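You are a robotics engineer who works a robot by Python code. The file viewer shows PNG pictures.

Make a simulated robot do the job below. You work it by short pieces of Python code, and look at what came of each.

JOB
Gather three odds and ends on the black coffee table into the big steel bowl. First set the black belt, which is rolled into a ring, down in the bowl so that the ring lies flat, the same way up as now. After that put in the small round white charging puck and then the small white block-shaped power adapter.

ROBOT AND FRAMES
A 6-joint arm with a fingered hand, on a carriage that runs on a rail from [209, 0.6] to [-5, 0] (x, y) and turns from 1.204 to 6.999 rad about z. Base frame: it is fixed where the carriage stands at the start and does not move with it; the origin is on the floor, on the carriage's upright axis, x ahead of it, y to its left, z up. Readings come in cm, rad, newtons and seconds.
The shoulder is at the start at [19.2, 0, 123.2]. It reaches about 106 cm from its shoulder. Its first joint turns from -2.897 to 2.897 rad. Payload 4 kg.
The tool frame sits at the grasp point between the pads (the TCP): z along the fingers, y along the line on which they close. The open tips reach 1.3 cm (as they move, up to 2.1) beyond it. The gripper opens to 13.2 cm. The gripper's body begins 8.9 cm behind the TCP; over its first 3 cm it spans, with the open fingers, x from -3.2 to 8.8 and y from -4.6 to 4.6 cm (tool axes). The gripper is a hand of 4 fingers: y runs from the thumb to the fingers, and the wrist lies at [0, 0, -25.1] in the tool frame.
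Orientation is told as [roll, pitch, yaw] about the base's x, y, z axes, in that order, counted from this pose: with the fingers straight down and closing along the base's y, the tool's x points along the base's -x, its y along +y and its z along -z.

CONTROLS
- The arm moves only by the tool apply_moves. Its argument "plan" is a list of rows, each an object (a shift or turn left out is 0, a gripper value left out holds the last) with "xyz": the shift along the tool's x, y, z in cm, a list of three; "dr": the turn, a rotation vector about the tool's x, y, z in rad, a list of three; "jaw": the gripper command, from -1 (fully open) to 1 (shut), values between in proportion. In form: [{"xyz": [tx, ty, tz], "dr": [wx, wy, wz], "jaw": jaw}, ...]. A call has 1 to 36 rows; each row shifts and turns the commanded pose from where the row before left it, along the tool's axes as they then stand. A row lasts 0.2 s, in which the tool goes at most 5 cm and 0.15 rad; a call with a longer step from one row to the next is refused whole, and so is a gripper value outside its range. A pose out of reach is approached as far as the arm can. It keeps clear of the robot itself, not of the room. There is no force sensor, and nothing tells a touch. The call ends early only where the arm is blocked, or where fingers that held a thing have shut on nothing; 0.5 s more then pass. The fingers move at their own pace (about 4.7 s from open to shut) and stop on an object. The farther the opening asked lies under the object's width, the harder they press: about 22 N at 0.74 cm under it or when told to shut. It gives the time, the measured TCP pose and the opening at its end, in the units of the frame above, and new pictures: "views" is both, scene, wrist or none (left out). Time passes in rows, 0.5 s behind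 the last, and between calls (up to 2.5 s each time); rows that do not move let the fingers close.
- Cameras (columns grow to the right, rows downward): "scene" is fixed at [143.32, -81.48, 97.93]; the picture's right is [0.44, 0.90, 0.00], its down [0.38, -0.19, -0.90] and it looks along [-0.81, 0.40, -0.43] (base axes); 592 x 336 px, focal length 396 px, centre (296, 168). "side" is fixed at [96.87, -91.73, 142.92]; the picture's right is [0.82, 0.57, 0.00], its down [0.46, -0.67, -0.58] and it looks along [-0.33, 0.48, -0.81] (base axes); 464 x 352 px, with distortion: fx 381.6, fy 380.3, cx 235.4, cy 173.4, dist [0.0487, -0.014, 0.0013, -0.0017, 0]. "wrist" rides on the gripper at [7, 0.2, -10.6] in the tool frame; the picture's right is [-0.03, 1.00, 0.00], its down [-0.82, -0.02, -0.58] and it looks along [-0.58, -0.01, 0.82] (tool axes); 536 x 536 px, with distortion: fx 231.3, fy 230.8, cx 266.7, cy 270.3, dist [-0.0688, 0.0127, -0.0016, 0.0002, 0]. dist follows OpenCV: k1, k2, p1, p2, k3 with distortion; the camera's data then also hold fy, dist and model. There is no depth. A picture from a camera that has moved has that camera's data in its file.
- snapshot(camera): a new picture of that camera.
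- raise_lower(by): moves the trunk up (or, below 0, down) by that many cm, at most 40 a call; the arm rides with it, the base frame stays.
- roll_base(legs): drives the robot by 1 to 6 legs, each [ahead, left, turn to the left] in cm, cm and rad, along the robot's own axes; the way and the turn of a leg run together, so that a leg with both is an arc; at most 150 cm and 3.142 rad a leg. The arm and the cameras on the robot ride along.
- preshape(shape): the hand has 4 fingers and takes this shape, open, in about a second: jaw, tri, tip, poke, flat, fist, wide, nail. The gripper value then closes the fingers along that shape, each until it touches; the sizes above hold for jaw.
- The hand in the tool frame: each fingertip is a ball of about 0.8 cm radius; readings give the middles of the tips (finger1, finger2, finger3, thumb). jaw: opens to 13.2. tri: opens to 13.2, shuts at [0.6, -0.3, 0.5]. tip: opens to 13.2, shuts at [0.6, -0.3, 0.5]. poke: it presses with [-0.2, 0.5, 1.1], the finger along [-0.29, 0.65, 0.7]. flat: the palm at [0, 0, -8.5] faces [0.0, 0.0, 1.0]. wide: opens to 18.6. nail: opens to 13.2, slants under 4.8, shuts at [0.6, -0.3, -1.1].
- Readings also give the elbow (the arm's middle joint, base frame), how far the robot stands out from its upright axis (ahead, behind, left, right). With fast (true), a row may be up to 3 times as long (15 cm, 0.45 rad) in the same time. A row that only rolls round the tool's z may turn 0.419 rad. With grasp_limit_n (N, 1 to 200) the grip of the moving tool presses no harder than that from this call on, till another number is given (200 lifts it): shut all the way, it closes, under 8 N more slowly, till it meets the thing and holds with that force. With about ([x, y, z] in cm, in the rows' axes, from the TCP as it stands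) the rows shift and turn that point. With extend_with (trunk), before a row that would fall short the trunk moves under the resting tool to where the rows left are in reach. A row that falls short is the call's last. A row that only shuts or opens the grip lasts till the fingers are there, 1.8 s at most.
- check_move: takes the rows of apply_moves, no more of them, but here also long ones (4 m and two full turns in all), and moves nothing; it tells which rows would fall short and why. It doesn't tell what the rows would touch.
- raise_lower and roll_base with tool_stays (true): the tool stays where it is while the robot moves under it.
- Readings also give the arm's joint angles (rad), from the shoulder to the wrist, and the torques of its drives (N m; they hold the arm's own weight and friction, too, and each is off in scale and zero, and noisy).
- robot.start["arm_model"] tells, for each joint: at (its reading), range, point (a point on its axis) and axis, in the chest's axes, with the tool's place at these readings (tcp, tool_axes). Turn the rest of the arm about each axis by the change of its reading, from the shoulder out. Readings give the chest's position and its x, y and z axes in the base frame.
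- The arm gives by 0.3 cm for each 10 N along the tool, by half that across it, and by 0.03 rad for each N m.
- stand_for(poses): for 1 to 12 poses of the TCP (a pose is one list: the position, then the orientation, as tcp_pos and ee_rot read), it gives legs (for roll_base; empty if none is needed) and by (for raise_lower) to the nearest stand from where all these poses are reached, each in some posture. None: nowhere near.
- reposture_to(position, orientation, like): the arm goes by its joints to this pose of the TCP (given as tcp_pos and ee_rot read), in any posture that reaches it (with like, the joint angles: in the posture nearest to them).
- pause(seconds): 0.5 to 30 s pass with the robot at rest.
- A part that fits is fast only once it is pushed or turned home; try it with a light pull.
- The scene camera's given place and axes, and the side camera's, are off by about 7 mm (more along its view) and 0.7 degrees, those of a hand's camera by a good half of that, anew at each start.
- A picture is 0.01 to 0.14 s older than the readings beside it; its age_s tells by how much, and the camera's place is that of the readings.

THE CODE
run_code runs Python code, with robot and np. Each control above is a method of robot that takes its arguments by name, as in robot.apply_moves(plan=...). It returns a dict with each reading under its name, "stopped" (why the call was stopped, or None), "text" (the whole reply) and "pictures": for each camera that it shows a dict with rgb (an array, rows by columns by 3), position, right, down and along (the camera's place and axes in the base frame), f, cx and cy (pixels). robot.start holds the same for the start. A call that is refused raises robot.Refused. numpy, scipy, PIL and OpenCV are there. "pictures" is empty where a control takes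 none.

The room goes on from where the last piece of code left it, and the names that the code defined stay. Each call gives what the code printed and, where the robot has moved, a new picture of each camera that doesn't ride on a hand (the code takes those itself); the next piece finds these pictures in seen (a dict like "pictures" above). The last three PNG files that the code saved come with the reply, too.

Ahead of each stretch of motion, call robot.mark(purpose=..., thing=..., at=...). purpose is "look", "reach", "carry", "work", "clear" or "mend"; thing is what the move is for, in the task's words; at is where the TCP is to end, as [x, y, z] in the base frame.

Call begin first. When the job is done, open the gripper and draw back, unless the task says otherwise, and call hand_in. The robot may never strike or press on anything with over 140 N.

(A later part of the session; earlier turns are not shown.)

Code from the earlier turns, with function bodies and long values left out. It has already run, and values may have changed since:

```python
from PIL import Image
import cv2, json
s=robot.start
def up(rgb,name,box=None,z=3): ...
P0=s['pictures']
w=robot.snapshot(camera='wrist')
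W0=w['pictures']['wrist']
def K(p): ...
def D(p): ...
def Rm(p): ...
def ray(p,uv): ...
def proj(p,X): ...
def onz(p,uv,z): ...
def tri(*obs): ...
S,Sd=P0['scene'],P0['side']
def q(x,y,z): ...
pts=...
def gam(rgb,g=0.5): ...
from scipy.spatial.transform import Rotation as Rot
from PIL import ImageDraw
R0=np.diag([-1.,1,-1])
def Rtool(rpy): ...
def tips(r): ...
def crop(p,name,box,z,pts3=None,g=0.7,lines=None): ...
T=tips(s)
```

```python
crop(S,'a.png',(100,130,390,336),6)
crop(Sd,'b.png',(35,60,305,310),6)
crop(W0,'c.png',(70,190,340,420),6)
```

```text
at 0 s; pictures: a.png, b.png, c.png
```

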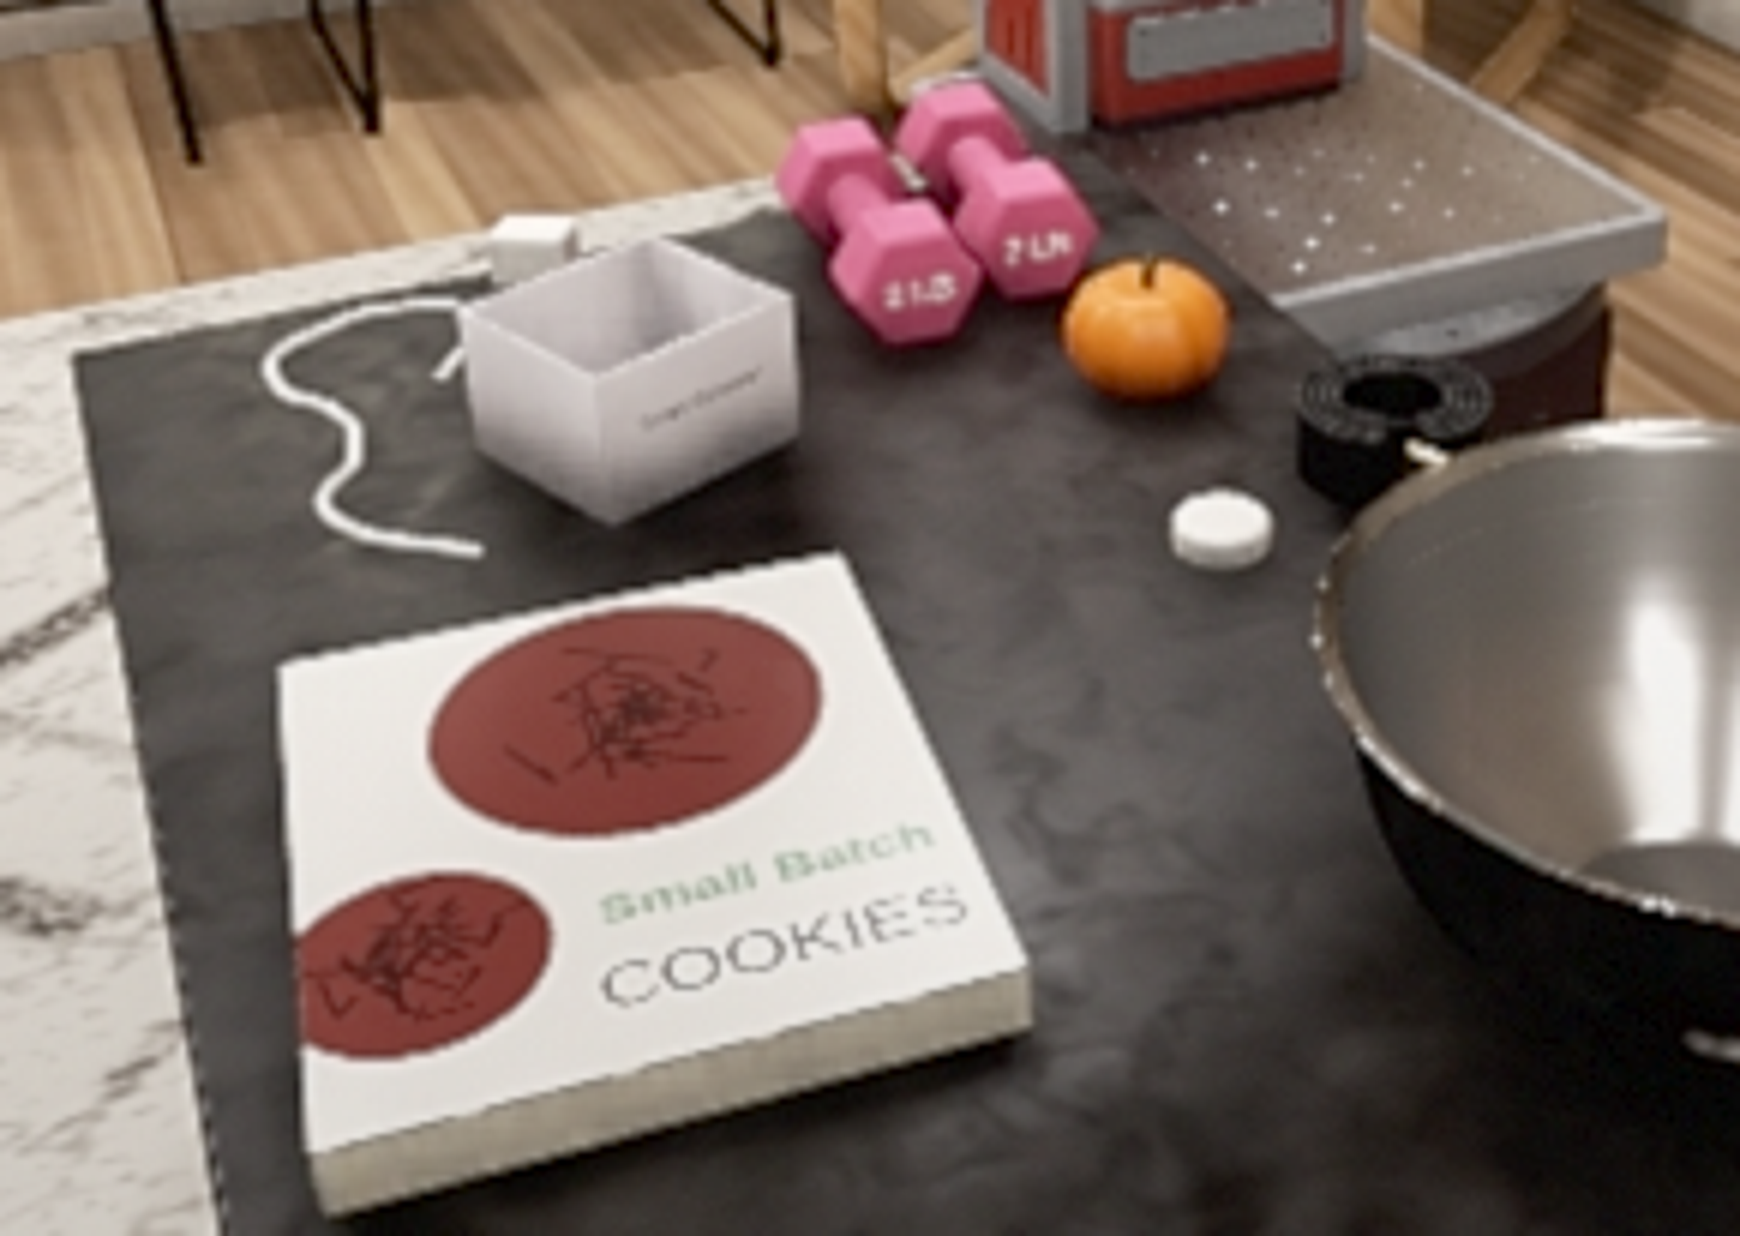

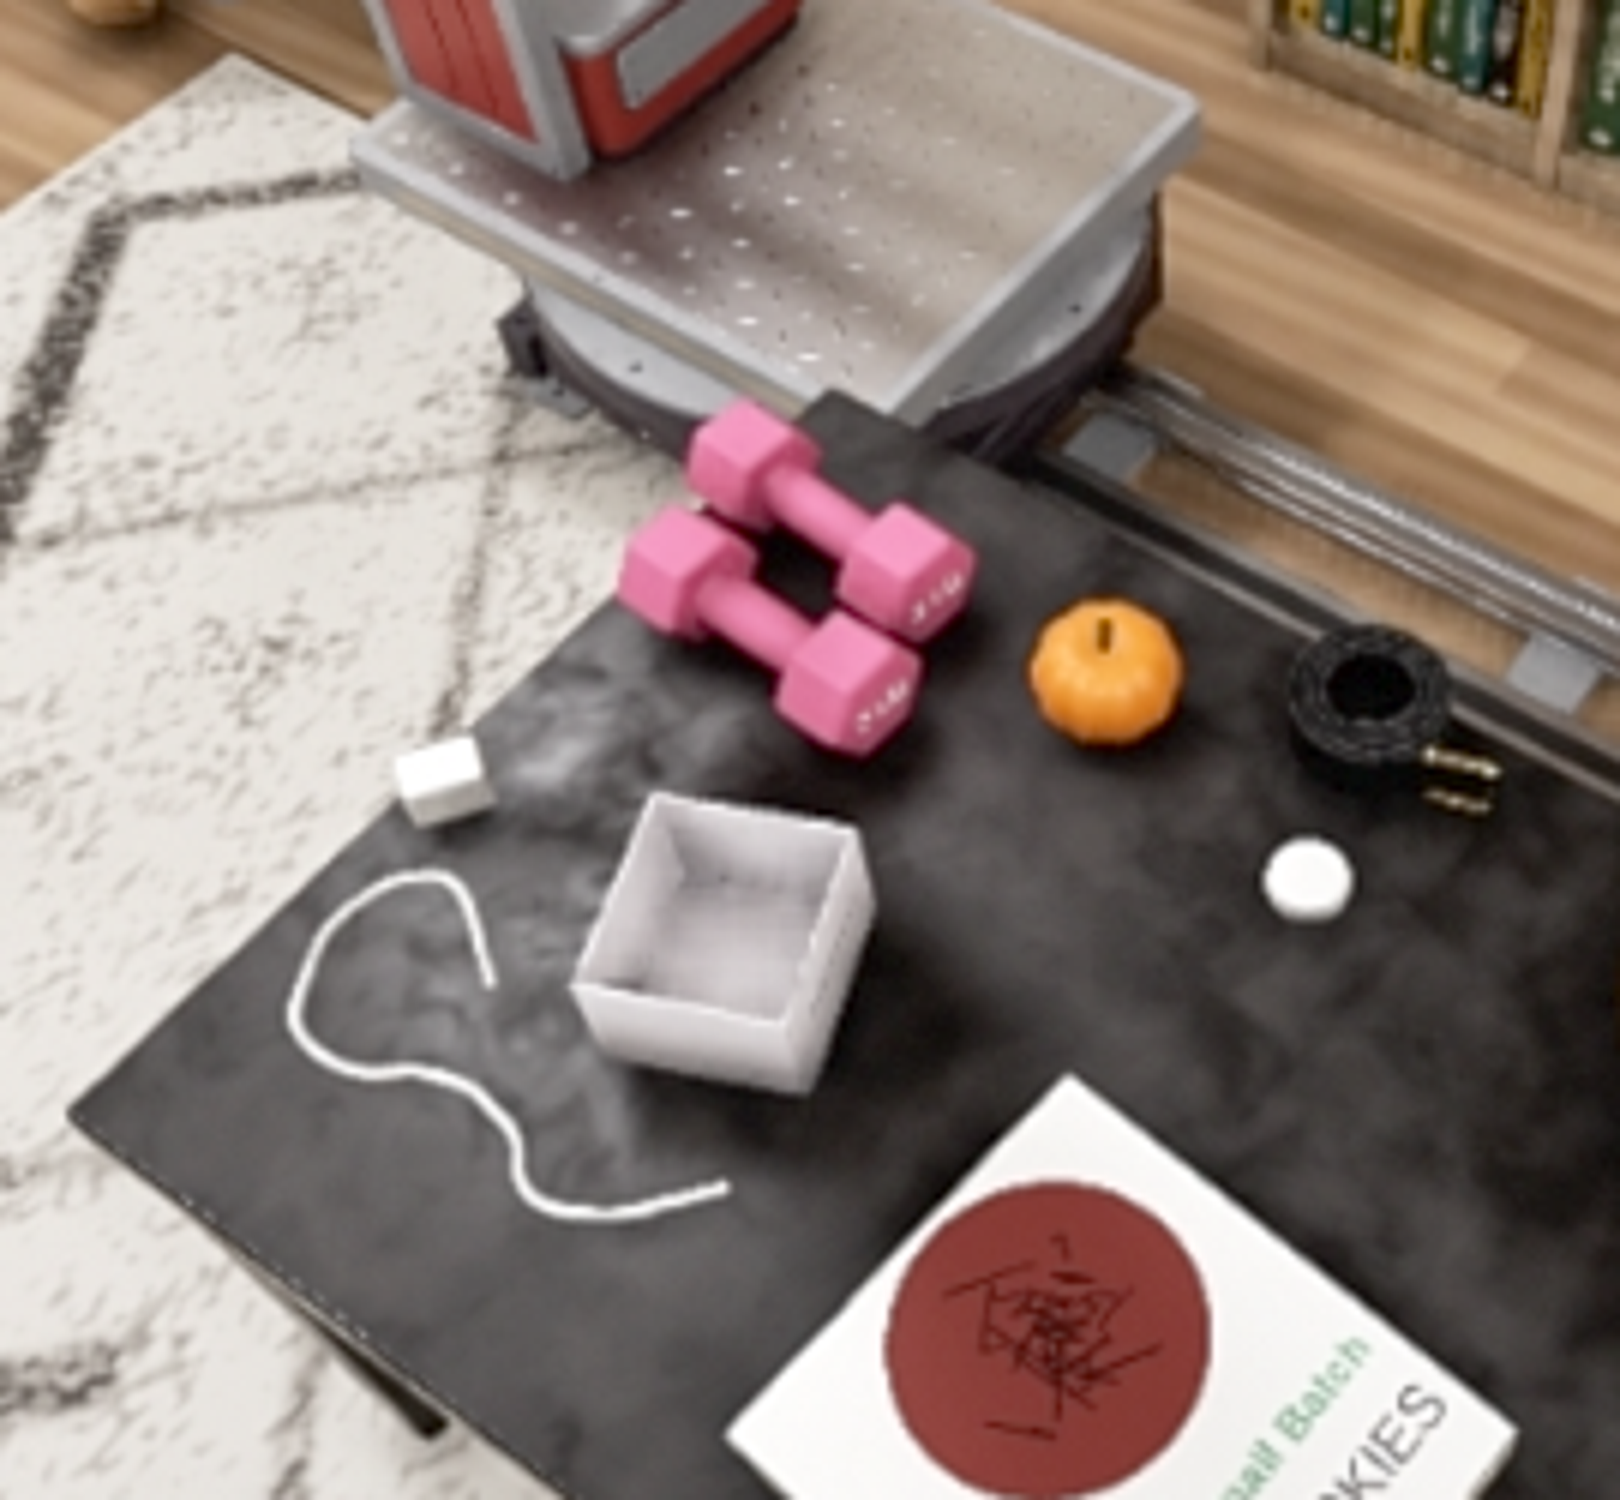

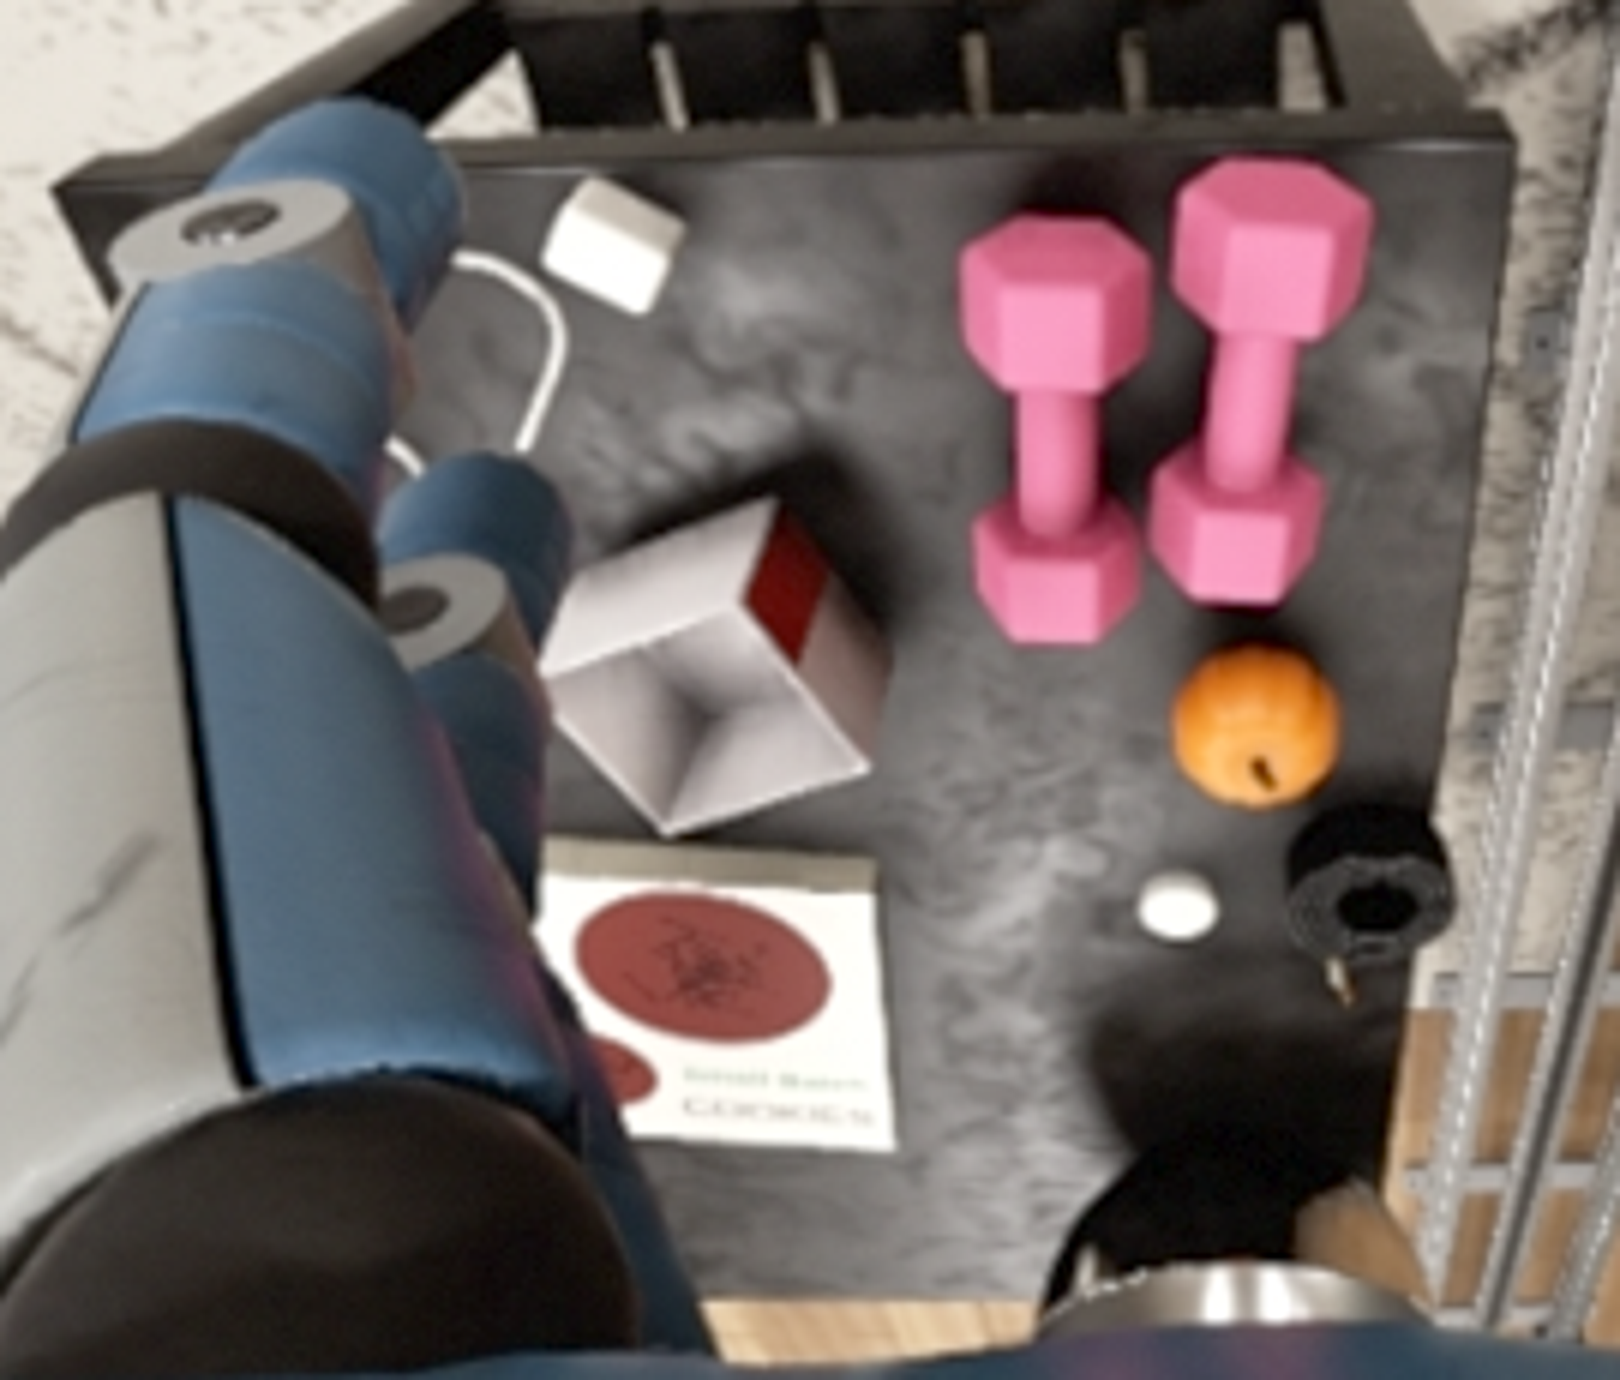

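```python
from scipy.optimize import least_squares
def cq(box,z): return lambda x,y:(box[0]+(x+.5)/z-.5,box[1]+(y+.5)/z-.5)
a=cq((100,130),6);b=cq((35,60),6);c=cq((70,190),6)
views={'S':('scene',S),'D':('side',Sd),'W0':('wrist',W0)}
obs={
'puck':{'S':a(1221,516),'D':b(1309,874),'W0':c(1178,913)},
'belt':{'S':a(1392,394),'D':b(1371,688),'W0':c(1376,908)},
'stem':{'S':a(1151,258),'D':b(1105,621),'W0':c(1270,785)},
'bk1':{'S':a(839,551),'D':b(1069,1073),'W0':c(875,895)},
'bk2':{'S':a(1029,964),'D':b(1519,1433),'W0':c(897,1151)},
'bk3':{'S':a(277,665),'D':b(725,1436)},
'tc1':{'S':a(73,355),'D':b(66,1113),'W0':c(51,189)},
'tc2':{'D':b(832,388),'W0':c(1517,143)},
'bx1':{'S':a(657,236),'D':b(654,792),'W0':c(739,603)},
'bx2':{'S':a(794,296),'D':b(855,825),'W0':c(870,769)},
'bx3':{'S':a(598,379),'D':b(787,1024),'W0':c(669,836)},
'bx4':{'S':a(459,307),'D':b(572,985)},
'bx3b':{'S':a(613,525),'D':b(808,1095)},
'cord1':{'S':a(485,551),'D':b(730,1187)},
'cord2':{'S':a(440,379),'D':b(491,988)},
'plat':{'S':a(1664,212),'D':b(1198,105),'W0':q(985,325,2)},
'rug':{'D':b(235,54)},
}
del obs['rug']
a2=cq((190,0),12);b2=cq((45,0),12)
known=[('S',T[0],a2(735,522)),('S',T[1],a2(778,540)),('S',T[2],a2(240,580)),('S',T[3],a2(197,562)),
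('D',T[0],b2(718,277)),('D',T[1],b2(835,333)),('D',T[2],b2(328,676)),('D',T[3],b2(203,610))]
ontable={'tc1':0,'tc2':0,'bx3b':0,'cord1':0.2,'cord2':0.2}
samez=[('bk1','bk2'),('bk1','bk3'),('bx1','bx2'),('bx1','bx3'),('bx1','bx4')]
CI={'scene':0,'side':1,'wrist':2}
def corr(p,e):
    R=Rm(p); Rn=Rot.from_rotvec(e[3:]).as_matrix()@R
    o=dict(p);o['position']=np.array(p['position'])+R.T@e[:3];o['right'],o['down'],o['along']=Rn
    return o
def BA():
    global E,PT,ZT
    names=list(obs)
    X0=np.array([tri(*[(views[v][1],uv) for v,uv in obs[n].items()])[0] for n in names])
    def res(x):
        e=x[:18].reshape(3,6);zt=x[18];X=dict(zip(names,x[19:].reshape(-1,3)))
        C={v:corr(p,e[CI[cn]]) for v,(cn,p) in views.items()}
        r=[]
        for n in names:
            for v,uv in obs[n].items(): r+=list((proj(C[v],X[n])[0]-uv)/(0.6 if v[0]=='W' else 0.4))
        for v,Xk,uv in known: r+=list((proj(C[v],Xk)[0]-uv)/0.7)
        for n,h in ontable.items(): r.append((X[n][2]-h-zt)/0.15)
        for m,n in samez: r.append((X[m][2]-X[n][2])/0.1)
        for i,k in enumerate([1,1,.55]): r+=list(e[i]/(k*np.array([.5,.5,.9,.01,.01,.01])))
        return np.array(r)
    o=least_squares(res,np.r_[np.zeros(18),43,X0.ravel()])
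    E=o.x[:18].reshape(3,6);ZT=o.x[18];PT=dict(zip(names,o.x[19:].reshape(-1,3)))
    sd=np.sqrt(np.diag(np.linalg.inv(o.jac.T@o.jac)))
    print('rms',np.sqrt(np.mean(o.fun**2)),'max',abs(o.fun).max(),'ZT',ZT,sd[18]);print(E.round(3))
    for i,n in enumerate(names): print(n,PT[n].round(2),sd[19+3*i:22+3*i].round(2))
BA()
def C(cn,p): return corr(p,E[CI[cn]])
crop(S,'a.png',(305,185,485,325),8)
crop(Sd,'b.png',(295,175,435,295),9)
```

```text
rms 0.4059026211969512 max 1.414451278343355 ZT 44.887901877131945 0.24983014453754177
[[ 0.084 -0.372  0.215 -0.014 -0.002 -0.004]
 [ 0.075  0.381  0.517 -0.     0.003 -0.011]
 [ 0.175 -0.028  0.344  0.002 -0.001  0.003]]
puck [ 68.09 -41.97  46.44] [0.3  0.24 0.26]
belt [ 65.35 -32.11  48.43] [0.29 0.25 0.26]
stem [ 53.1  -37.78  51.12] [0.25 0.21 0.23]
bk1 [ 65.03 -57.39  47.39] [0.29 0.23 0.26]
bk2 [ 89.98 -60.    47.39] [0.36 0.28 0.27]
bk3 [ 63.04 -78.4   47.39] [0.31 0.26 0.26]
tc1 [ 27.24 -83.52  44.79] [0.26 0.24 0.26]
tc2 [ 27.08 -29.03  44.87] [0.23 0.23 0.26]
bx1 [ 41.87 -58.1   51.9 ] [0.23 0.19 0.21]
bx2 [ 50.9  -54.38  51.9 ] [0.25 0.2  0.21]
bx3 [ 54.97 -64.03  51.94] [0.26 0.21 0.22]
bx4 [ 45.76 -67.82  51.94] [0.26 0.2  0.22]
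bx3b [ 54.86 -64.11  44.89] [0.28 0.23 0.27]
cord1 [ 54.96 -69.51  45.13] [0.28 0.23 0.27]
cord2 [ 38.85 -68.23  45.16] [0.28 0.21 0.27]
plat [19.53 19.16 28.44] [0.33 0.47 0.42]
at 0 s; pictures: a.png, b.png
```

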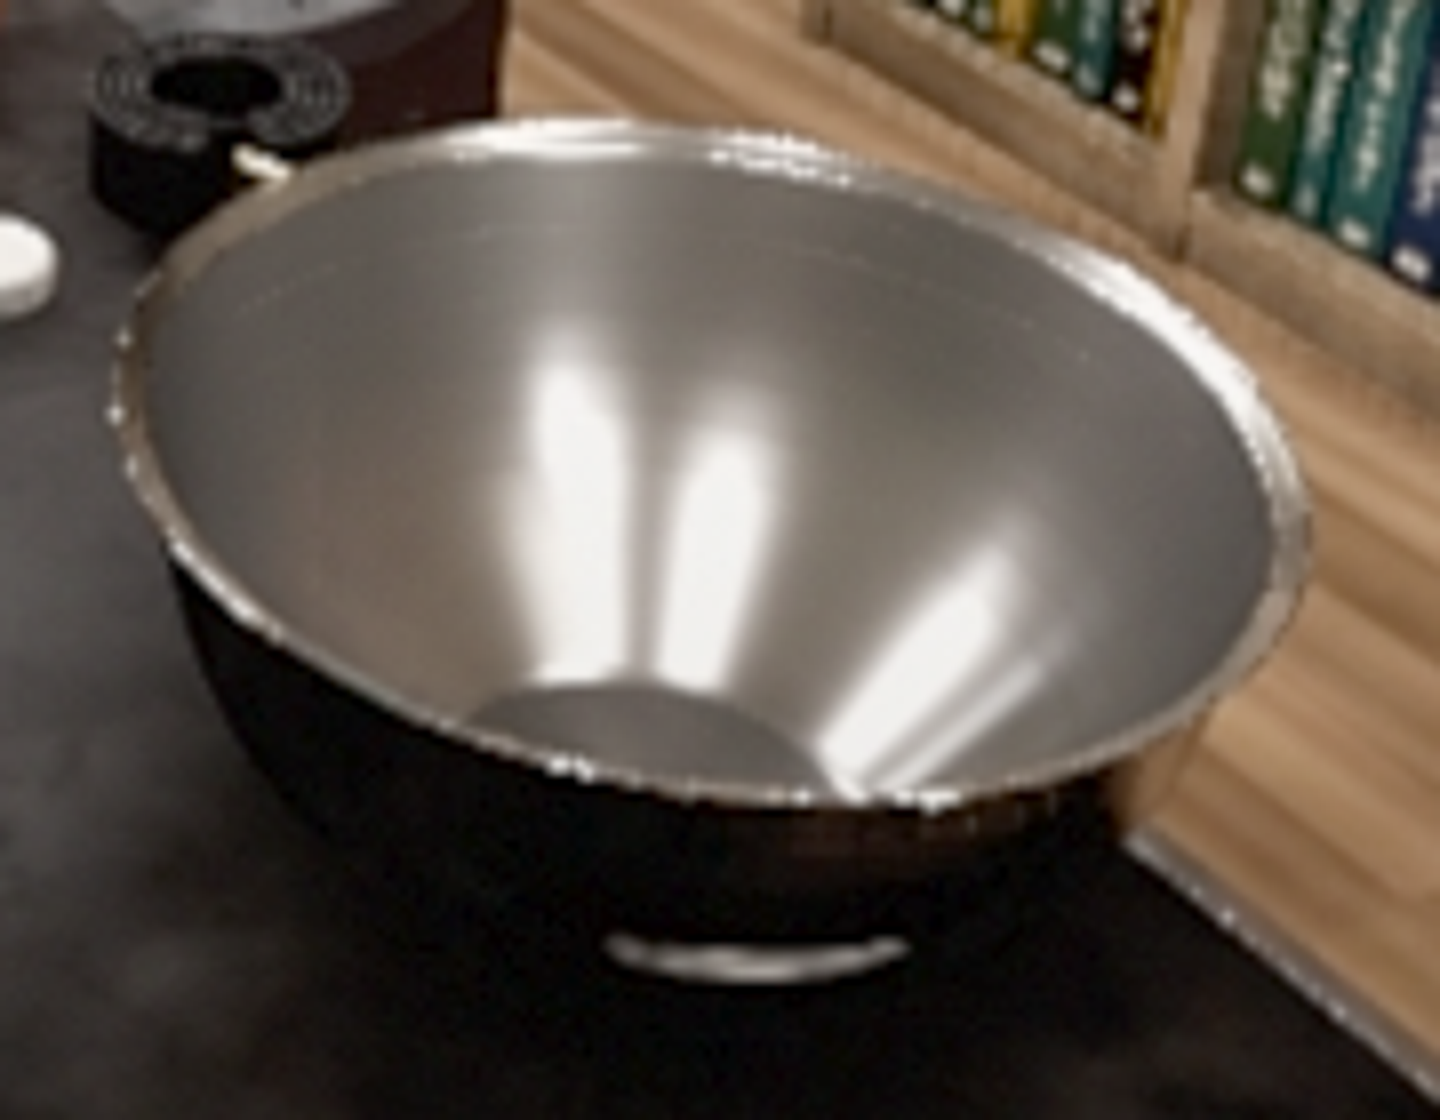

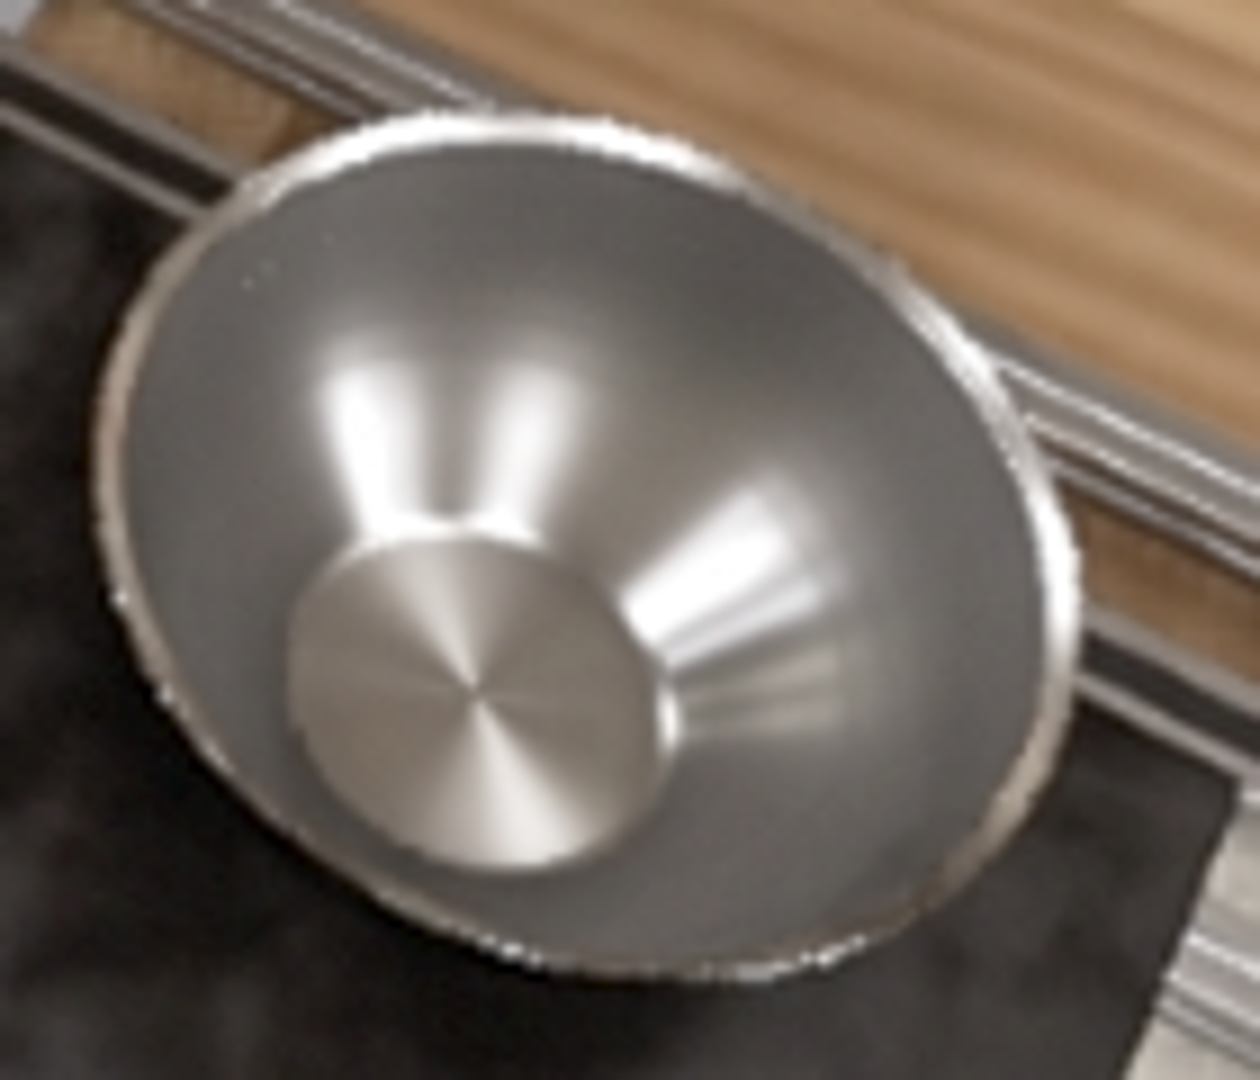

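```python
Sc,Dc,Wc=C('scene',S),C('side',Sd),C('wrist',W0)
a3=cq((305,185),8);b3=cq((295,175),9)
def fitc(L,x0):
    def r(x): return [np.linalg.norm(onz(p,uv,x[2])[:2]-x[:2])-x[3] for p,uv in L]
    o=least_squares(r,x0);return o.x.round(2),o.fun.round(2)
rimS=[(110,410),(165,252),(300,163),(580,117),(900,160),(1150,275),(1312,520),(1230,690),(1000,803),(800,810),(570,778),(270,640),(170,548)]
rimD=[(92,460),(150,275),(300,148),(490,108),(700,150),(950,315),(1082,600),(1020,810),(860,950),(680,982),(500,957),(300,845),(160,700)]
print(fitc([(Sc,a3(*u)) for u in rimS]+[(Dc,b3(*u)) for u in rimD],[95,-40,55,13]))
flS=[(470,718),(540,688),(630,680),(720,699),(800,748),(835,790)]
flD=[(287,680),(310,600),(370,553),(450,535),(540,552),(620,620),(660,720),(620,825),(510,873),(390,840),(315,765)]
print(fitc([(Sc,a3(*u)) for u in flS]+[(Dc,b3(*u)) for u in flD],[95,-40,45,5]))
print(onz(Dc,b3(476,700),45.5))
a4=cq((280,170),10);b4=cq((225,150),12);c4=cq((250,300),12)
print('belt',fitc([(Sc,a4(*u)) for u in [(362,260),(690,262),(520,190),(470,338)]]+[(Dc,b4(*u)) for u in [(298,305),(455,168),(625,300),(470,445)]]+[(Wc,c4(*u)) for u in [(415,500),(750,490),(590,390),(580,607)]],[65,-32,48,4]))
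print('hole',fitc([(Sc,a4(*u)) for u in [(438,258),(602,258),(520,220),(520,295)]]+[(Dc,b4(*u)) for u in [(375,295),(465,228),(552,295),(465,360)]]+[(Wc,c4(*u)) for u in [(513,497),(680,495),(590,448),(595,545)]],[65,-32,48,2]))
print('buckle',tri((Dc,b4(565,428)),(Wc,c4(503,597))),tri((Dc,b4(722,463)),(Wc,c4(540,690))),onz(Dc,b4(703,535),45.2))
print('puck',fitc([(Sc,a4(*u)) for u in [(150,465),(322,465),(236,415),(236,515)]]+[(Dc,b4(*u)) for u in [(246,672),(428,672),(337,594),(337,742)]]+[(Wc,c4(*u)) for u in [(117,500),(277,500),(197,560)]],[68,-42,46,2]))
crop(S,'a.png',(170,155,210,185),24,g=1.5)
crop(Sd,'b.png',(90,172,130,207),24,g=2)
crop(W0,'c.png',(152,212,192,252),24,g=2)
```

```text
(array([ 96.89, -39.2 ,  57.32,  13.18]), array([-0.13, -0.06,  0.1 ,  0.1 ,  0.31,  0.27, -0.08, -0.08,  0.33,
        0.2 ,  0.22,  0.02, -0.02, -0.07, -0.13, -0.06, -0.05, -0.2 ,
       -0.14, -0.12, -0.32, -0.06, -0.06,  0.06, -0.09,  0.08]))
(array([ 96.89, -39.32,  45.15,   5.46]), array([-0.21, -0.09,  0.12,  0.22,  0.04, -0.12,  0.09,  0.  , -0.14,
       -0.08,  0.12,  0.  , -0.02, -0.1 ,  0.03,  0.08,  0.07]))
[ 96.9748664  -39.57117829  45.5       ]
belt (array([ 65.54, -32.26,  48.37,   4.23]), array([-0.1 ,  0.23, -0.05, -0.03, -0.07,  0.13, -0.16, -0.01,  0.11,
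       -0.23,  0.12,  0.07]))
hole (array([ 65.29, -32.04,  48.4 ,   2.09]), array([ 0.12,  0.  , -0.02, -0.03,  0.04,  0.02,  0.24, -0.08,  0.04,
       -0.06, -0.12, -0.16]))
buckle (array([ 69.55, -34.11,  48.3 ]), [[-0.3, 0.3], [0.4, 0.2]]) (array([ 73.34, -32.99,  48.55]), [[-0.2, 0.3], [0.3, 0.2]]) [ 73.20161212 -32.91511235  45.2       ]
puck (array([ 68.11, -41.99,  46.4 ,   2.18]), array([-0.08, -0.01,  0.13,  0.22,  0.04,  0.02,  0.01, -0.18,  0.01,
       -0.16, -0.01]))
at 0 s; pictures: a.png, b.png, c.png
```

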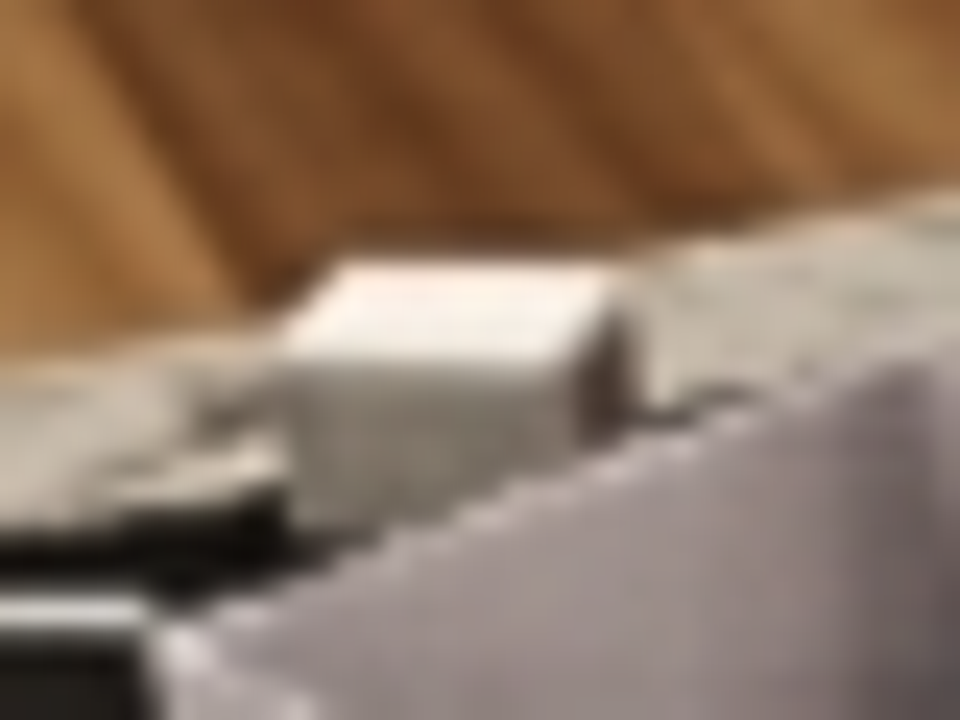

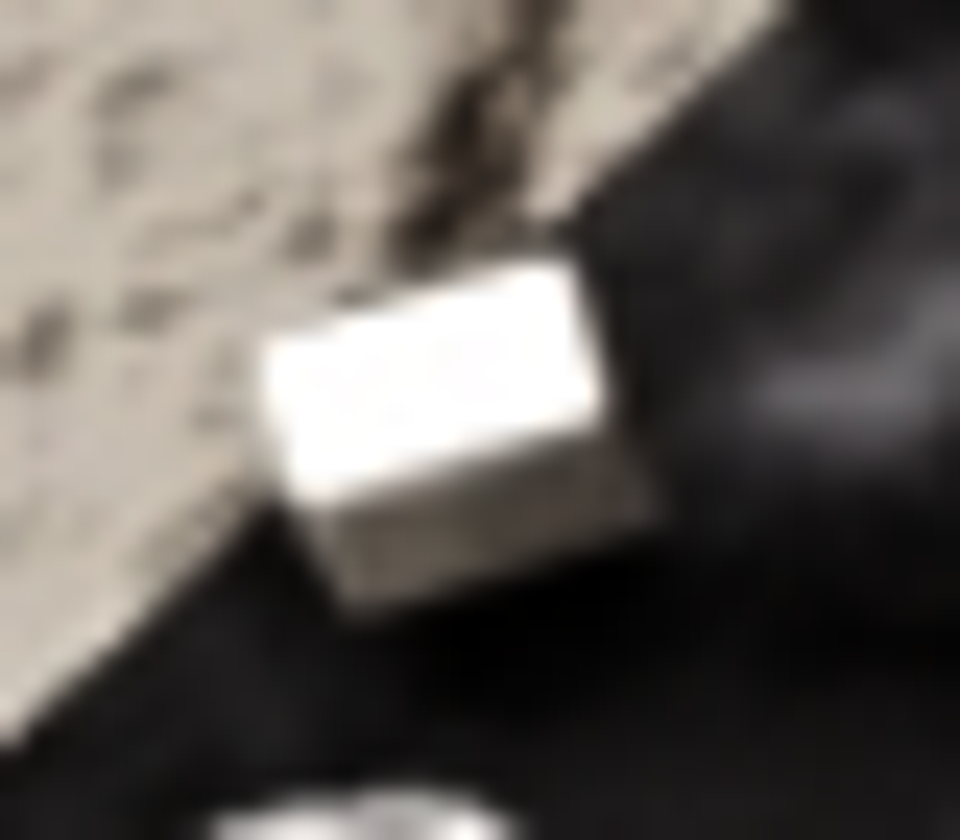

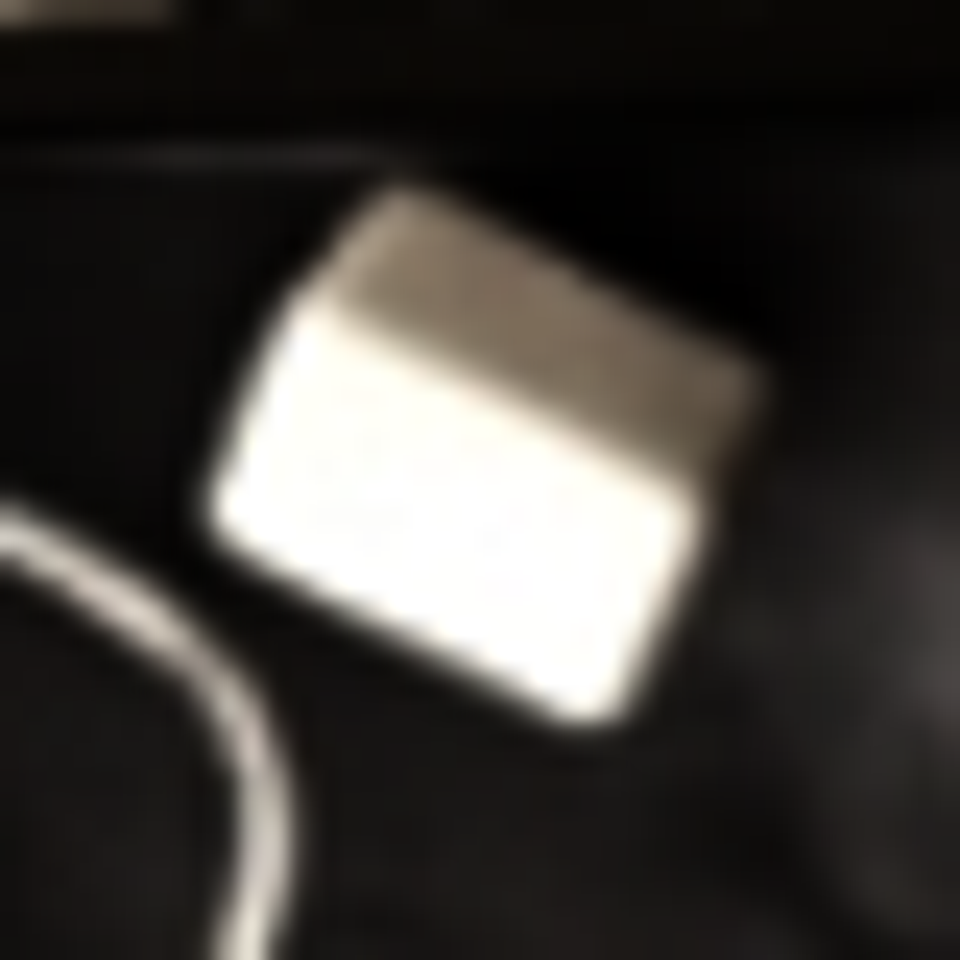

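```python
a5=cq((170,155),24);b5=cq((90,172),24);c5=cq((152,212),24)
AD=[]
for sa,sb,sc in [((345,262),(260,345),(305,292)),((625,268),(568,255),(712,500)),((558,362),(607,420),(610,735)),((275,355),(305,510),(195,525))]:
    t=tri((Sc,a5(*sa)),(Dc,b5(*sb)),(Wc,c5(*sc)));print(t);AD.append(t[0])
AD=np.array(AD);print(AD.mean(0),[ (np.linalg.norm(AD[i]-AD[i-1]).round(2),np.degrees(np.arctan2(*(AD[i]-AD[i-1])[1::-1])).round()) for i in range(4)])
BC=np.array([96.9,-39.35])
sil=[(Sc,a3(*u)) for u in [(170,570),(185,620),(215,700),(255,770),(310,825)]]
silw=[(Wc,c(*u)) for u in [(1040,1310),(1060,1250),(1095,1195),(1140,1155),(1385,1205),(1420,1275)]]
for z in np.arange(45,58,1.):
    print(z,min(np.linalg.norm(onz(p,uv,z)[:2]-BC) for p,uv in sil).round(2),min(np.linalg.norm(onz(p,uv,z)[:2]-BC) for p,uv in silw).round(2))
poses=[[65.5,-32.2,47.5,0,0,-.1],[95.3,-39.3,48,0,0,0],[97,-39.3,66,0,0,0],[68.1,-42,46,0,0,0],[29.8,-61.5,46.5,0,0,-.45],[29.8,-61.5,64,0,0,-.45],[98,-46,49,0,0,0]]
print(robot.stand_for(poses=poses))
```

```text
(array([ 27.3 , -62.25,  47.8 ]), [[0.4, 0.2], [-0.1, -0.1], [-0.5, 0.0]])
(array([ 29.39, -59.13,  47.84]), [[0.3, 0.4], [-0.2, -0.3], [-0.5, 0.2]])
(array([ 31.66, -60.6 ,  47.82]), [[0.1, 0.2], [0.1, -0.3], [-0.5, -0.0]])
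(array([ 29.52, -63.71,  47.76]), [[0.0, 0.0], [-0.2, 0.1], [0.3, 0.1]])
[ 29.4675 -61.4225  47.805 ] [(np.float64(2.66), np.float64(147.0)), (np.float64(3.76), np.float64(56.0)), (np.float64(2.7), np.float64(-33.0)), (np.float64(3.78), np.float64(-125.0))]
45.0 7.8 6.15
46.0 8.01 6.85
47.0 8.37 7.93
48.0 8.86 8.97
49.0 9.47 9.55
50.0 10.17 10.38
51.0 10.79 10.8
52.0 11.15 11.08
53.0 11.43 11.39
54.0 11.68 11.67
55.0 12.05 11.8
56.0 12.55 12.22
57.0 13.16 13.07
{'stopped': None, 'text': 'legs: [[15.11, 0.04, 0.0], [0.0, 0.0, -0.262]]\nby: -40.0', 'legs': [[15.11, 0.04, 0.0], [0.0, 0.0, -0.262]], 'by': -40.0, 'pictures': {}}
at 0 s; pictures: scene, side
```

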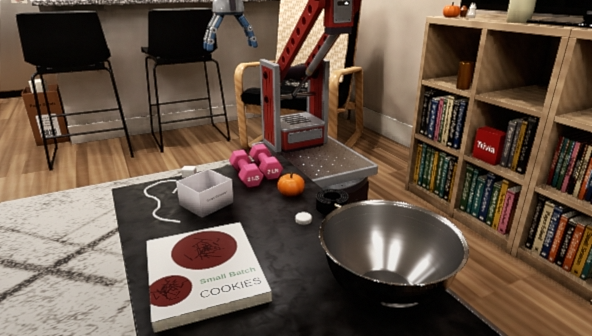

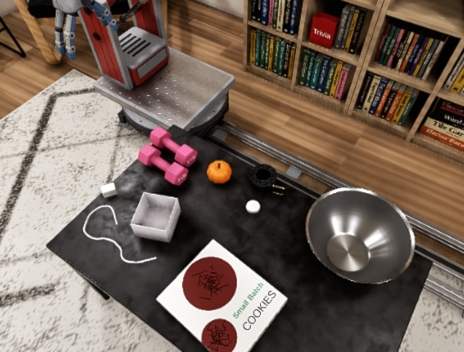

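```python
print('pivots',tri((Sc,q(798,299,3)),(Dc,b2(622,440))),tri((Sc,q(795,222,3)),(Dc,b2(510,130))))
def jaw_for(wd): return float(np.clip(1-2*wd/13.2,-1,1))
def rows_for(p0,R0_,poses,jaws=None):
    rows=[];p=np.array(p0,float);R=R0_
    for i,(pn,Rn) in enumerate(poses):
        r={'xyz':(R.T@(pn-p)).tolist(),'dr':Rot.from_matrix(R.T@Rn).as_rotvec().tolist()}
        if jaws is not None and jaws[i] is not None: r['jaw']=float(jaws[i])
        rows.append(r);p=pn;R=Rn
    return rows
def path(cur,wps,rpy,step=3.5,rstep=0.12,blend=3,rot_span=(0,1),jaw=None,n=None):
    """smooth path through way points, eased at both ends"""
    P=[np.array(cur['tcp_pos'],float)]+[np.array(x,float) for x in wps]
    pts=[P[0]]
    for i in range(1,len(P)-1):
        u=P[i-1]-P[i];v=P[i+1]-P[i]
        A=P[i]+u*min(.5,blend/np.linalg.norm(u));B=P[i]+v*min(.5,blend/np.linalg.norm(v))
        pts+=[(1-t)**2*A+2*t*(1-t)*P[i]+t*t*B for t in np.linspace(0,1,12)]
    pts.append(P[-1]);pts=np.array(pts)
    sl=np.r_[0,np.cumsum(np.linalg.norm(np.diff(pts,axis=0),axis=1))];L=sl[-1]
    e0=np.array(cur['ee_rot'],float);e1=np.array(rpy,float)
    if e0[2]>1.5: e0[2]-=2*np.pi
    ang=np.linalg.norm(e1-e0)/(rot_span[1]-rot_span[0])
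    if n is None: n=int(np.ceil(max(L/step,ang/rstep)))+2
    wv=np.minimum(1,np.minimum((np.arange(n)+1)/3,(n-np.arange(n))/3));u=np.cumsum(wv)/wv.sum()
    poses=[]
    for t in u:
        pp=np.array([np.interp(t*L,sl,pts[:,k]) for k in range(3)])
        f=np.clip((t-rot_span[0])/(rot_span[1]-rot_span[0]),0,1)
        poses.append((pp,Rtool(e0+(e1-e0)*f)))
    return rows_for(P[0],Rtool(cur['ee_rot']),poses,[jaw]*n),poses
def show(r):
    for k in ['stopped','t','tcp_pos','ee_rot','grip_width','fingertips','joint angles','joint torques','chest position','robot x, y, heading']: print(k,r.get(k))
rows,_=path(s,[[39.5,-32.3,79]],[0,0,-.15])
print(len(rows),robot.check_move(plan=rows)['text'])
```

```text
pivots (array([-23.47, -13.61,  51.05]), [[0.3, -0.1], [-0.3, 0.3]]) (array([-21.83, -14.52,  63.04]), [[-0.1, 0.1], [0.0, -0.1]])
10 every row is in reach
fingertips at the last pose, as now bent (base frame): [[38.8, -24.7, 78.4], [42.4, -25.2, 78.4], [40.2, -39.9, 78.4], [36.6, -39.3, 78.4]]
at 0 s; pictures: scene, side
```

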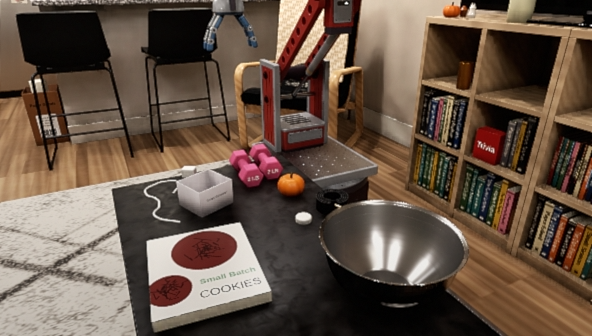

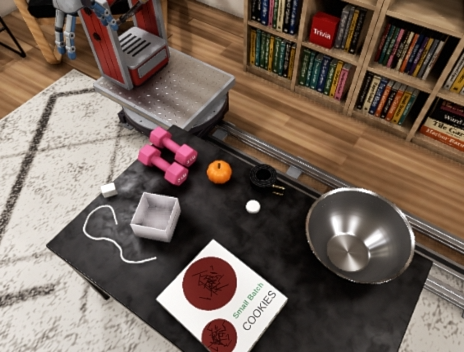

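```python
robot.mark(purpose='reach',thing='black belt',at=[65.5,-32.2,48.2])
r=robot.roll_base(legs=[[21,0,0]]);show(r)
W1=robot.snapshot(camera='wrist')['pictures']['wrist'];r1=r
rows,_=path(r,[[65.5,-32.2,80]],[0,0,-.15],jaw=jaw_for(10.2))
ck=robot.check_move(plan=rows)['text'];print(ck)
if r['stopped'] is None and 'every row is in reach' in ck:
    r=robot.apply_moves(plan=rows,views='wrist');show(r)
    W2=r['pictures']['wrist'];r2=r
    crop(W2,'a.png',(0,0,536,440),3)
```

```text
stopped None
t 1.8
tcp_pos [36.16, -40.96, 81.31]
ee_rot [-0.001, 0.0, -0.004]
grip_width 13.21
fingertips [[1.82, 7.4, 0.56], [-1.81, 7.38, 0.5], [-1.88, -7.36, 0.51], [1.85, -7.41, 0.47]]
joint angles [1.67, 0.963, 0.0, 2.178, -1.372, 0.0, -1.868]
joint torques [0.01, -31.72, 0.76, -1.22, -0.08, -0.02, -0.01]
chest position [40.53, -0.1, 123.2]
robot x, y, heading [21.3, 0.19, -0.003]
every row is in reach
fingertips at the last pose, as now bent (base frame): [[64.9, -24.7, 79.6], [68.5, -25.2, 79.6], [66.2, -39.8, 79.5], [62.7, -39.3, 79.5]]
stopped None
t 5.9
tcp_pos [65.51, -32.14, 80.03]
ee_rot [0.006, 0.004, -0.147]
grip_width 10.15
fingertips [[1.78, 5.87, 0.51], [-1.78, 5.94, 0.47], [-1.78, -5.91, 0.45], [1.8, -5.89, 0.49]]
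joint angles [0.902, 0.995, 0.0, 2.175, -0.037, -0.021, -2.297]
joint torques [-0.05, -33.01, 0.54, -0.71, -0.11, -0.02, 0.04]
chest position [40.49, 0.01, 123.12]
robot x, y, heading [21.12, 0.39, -0.01]
at 6 s; pictures: scene, side, a.png
```

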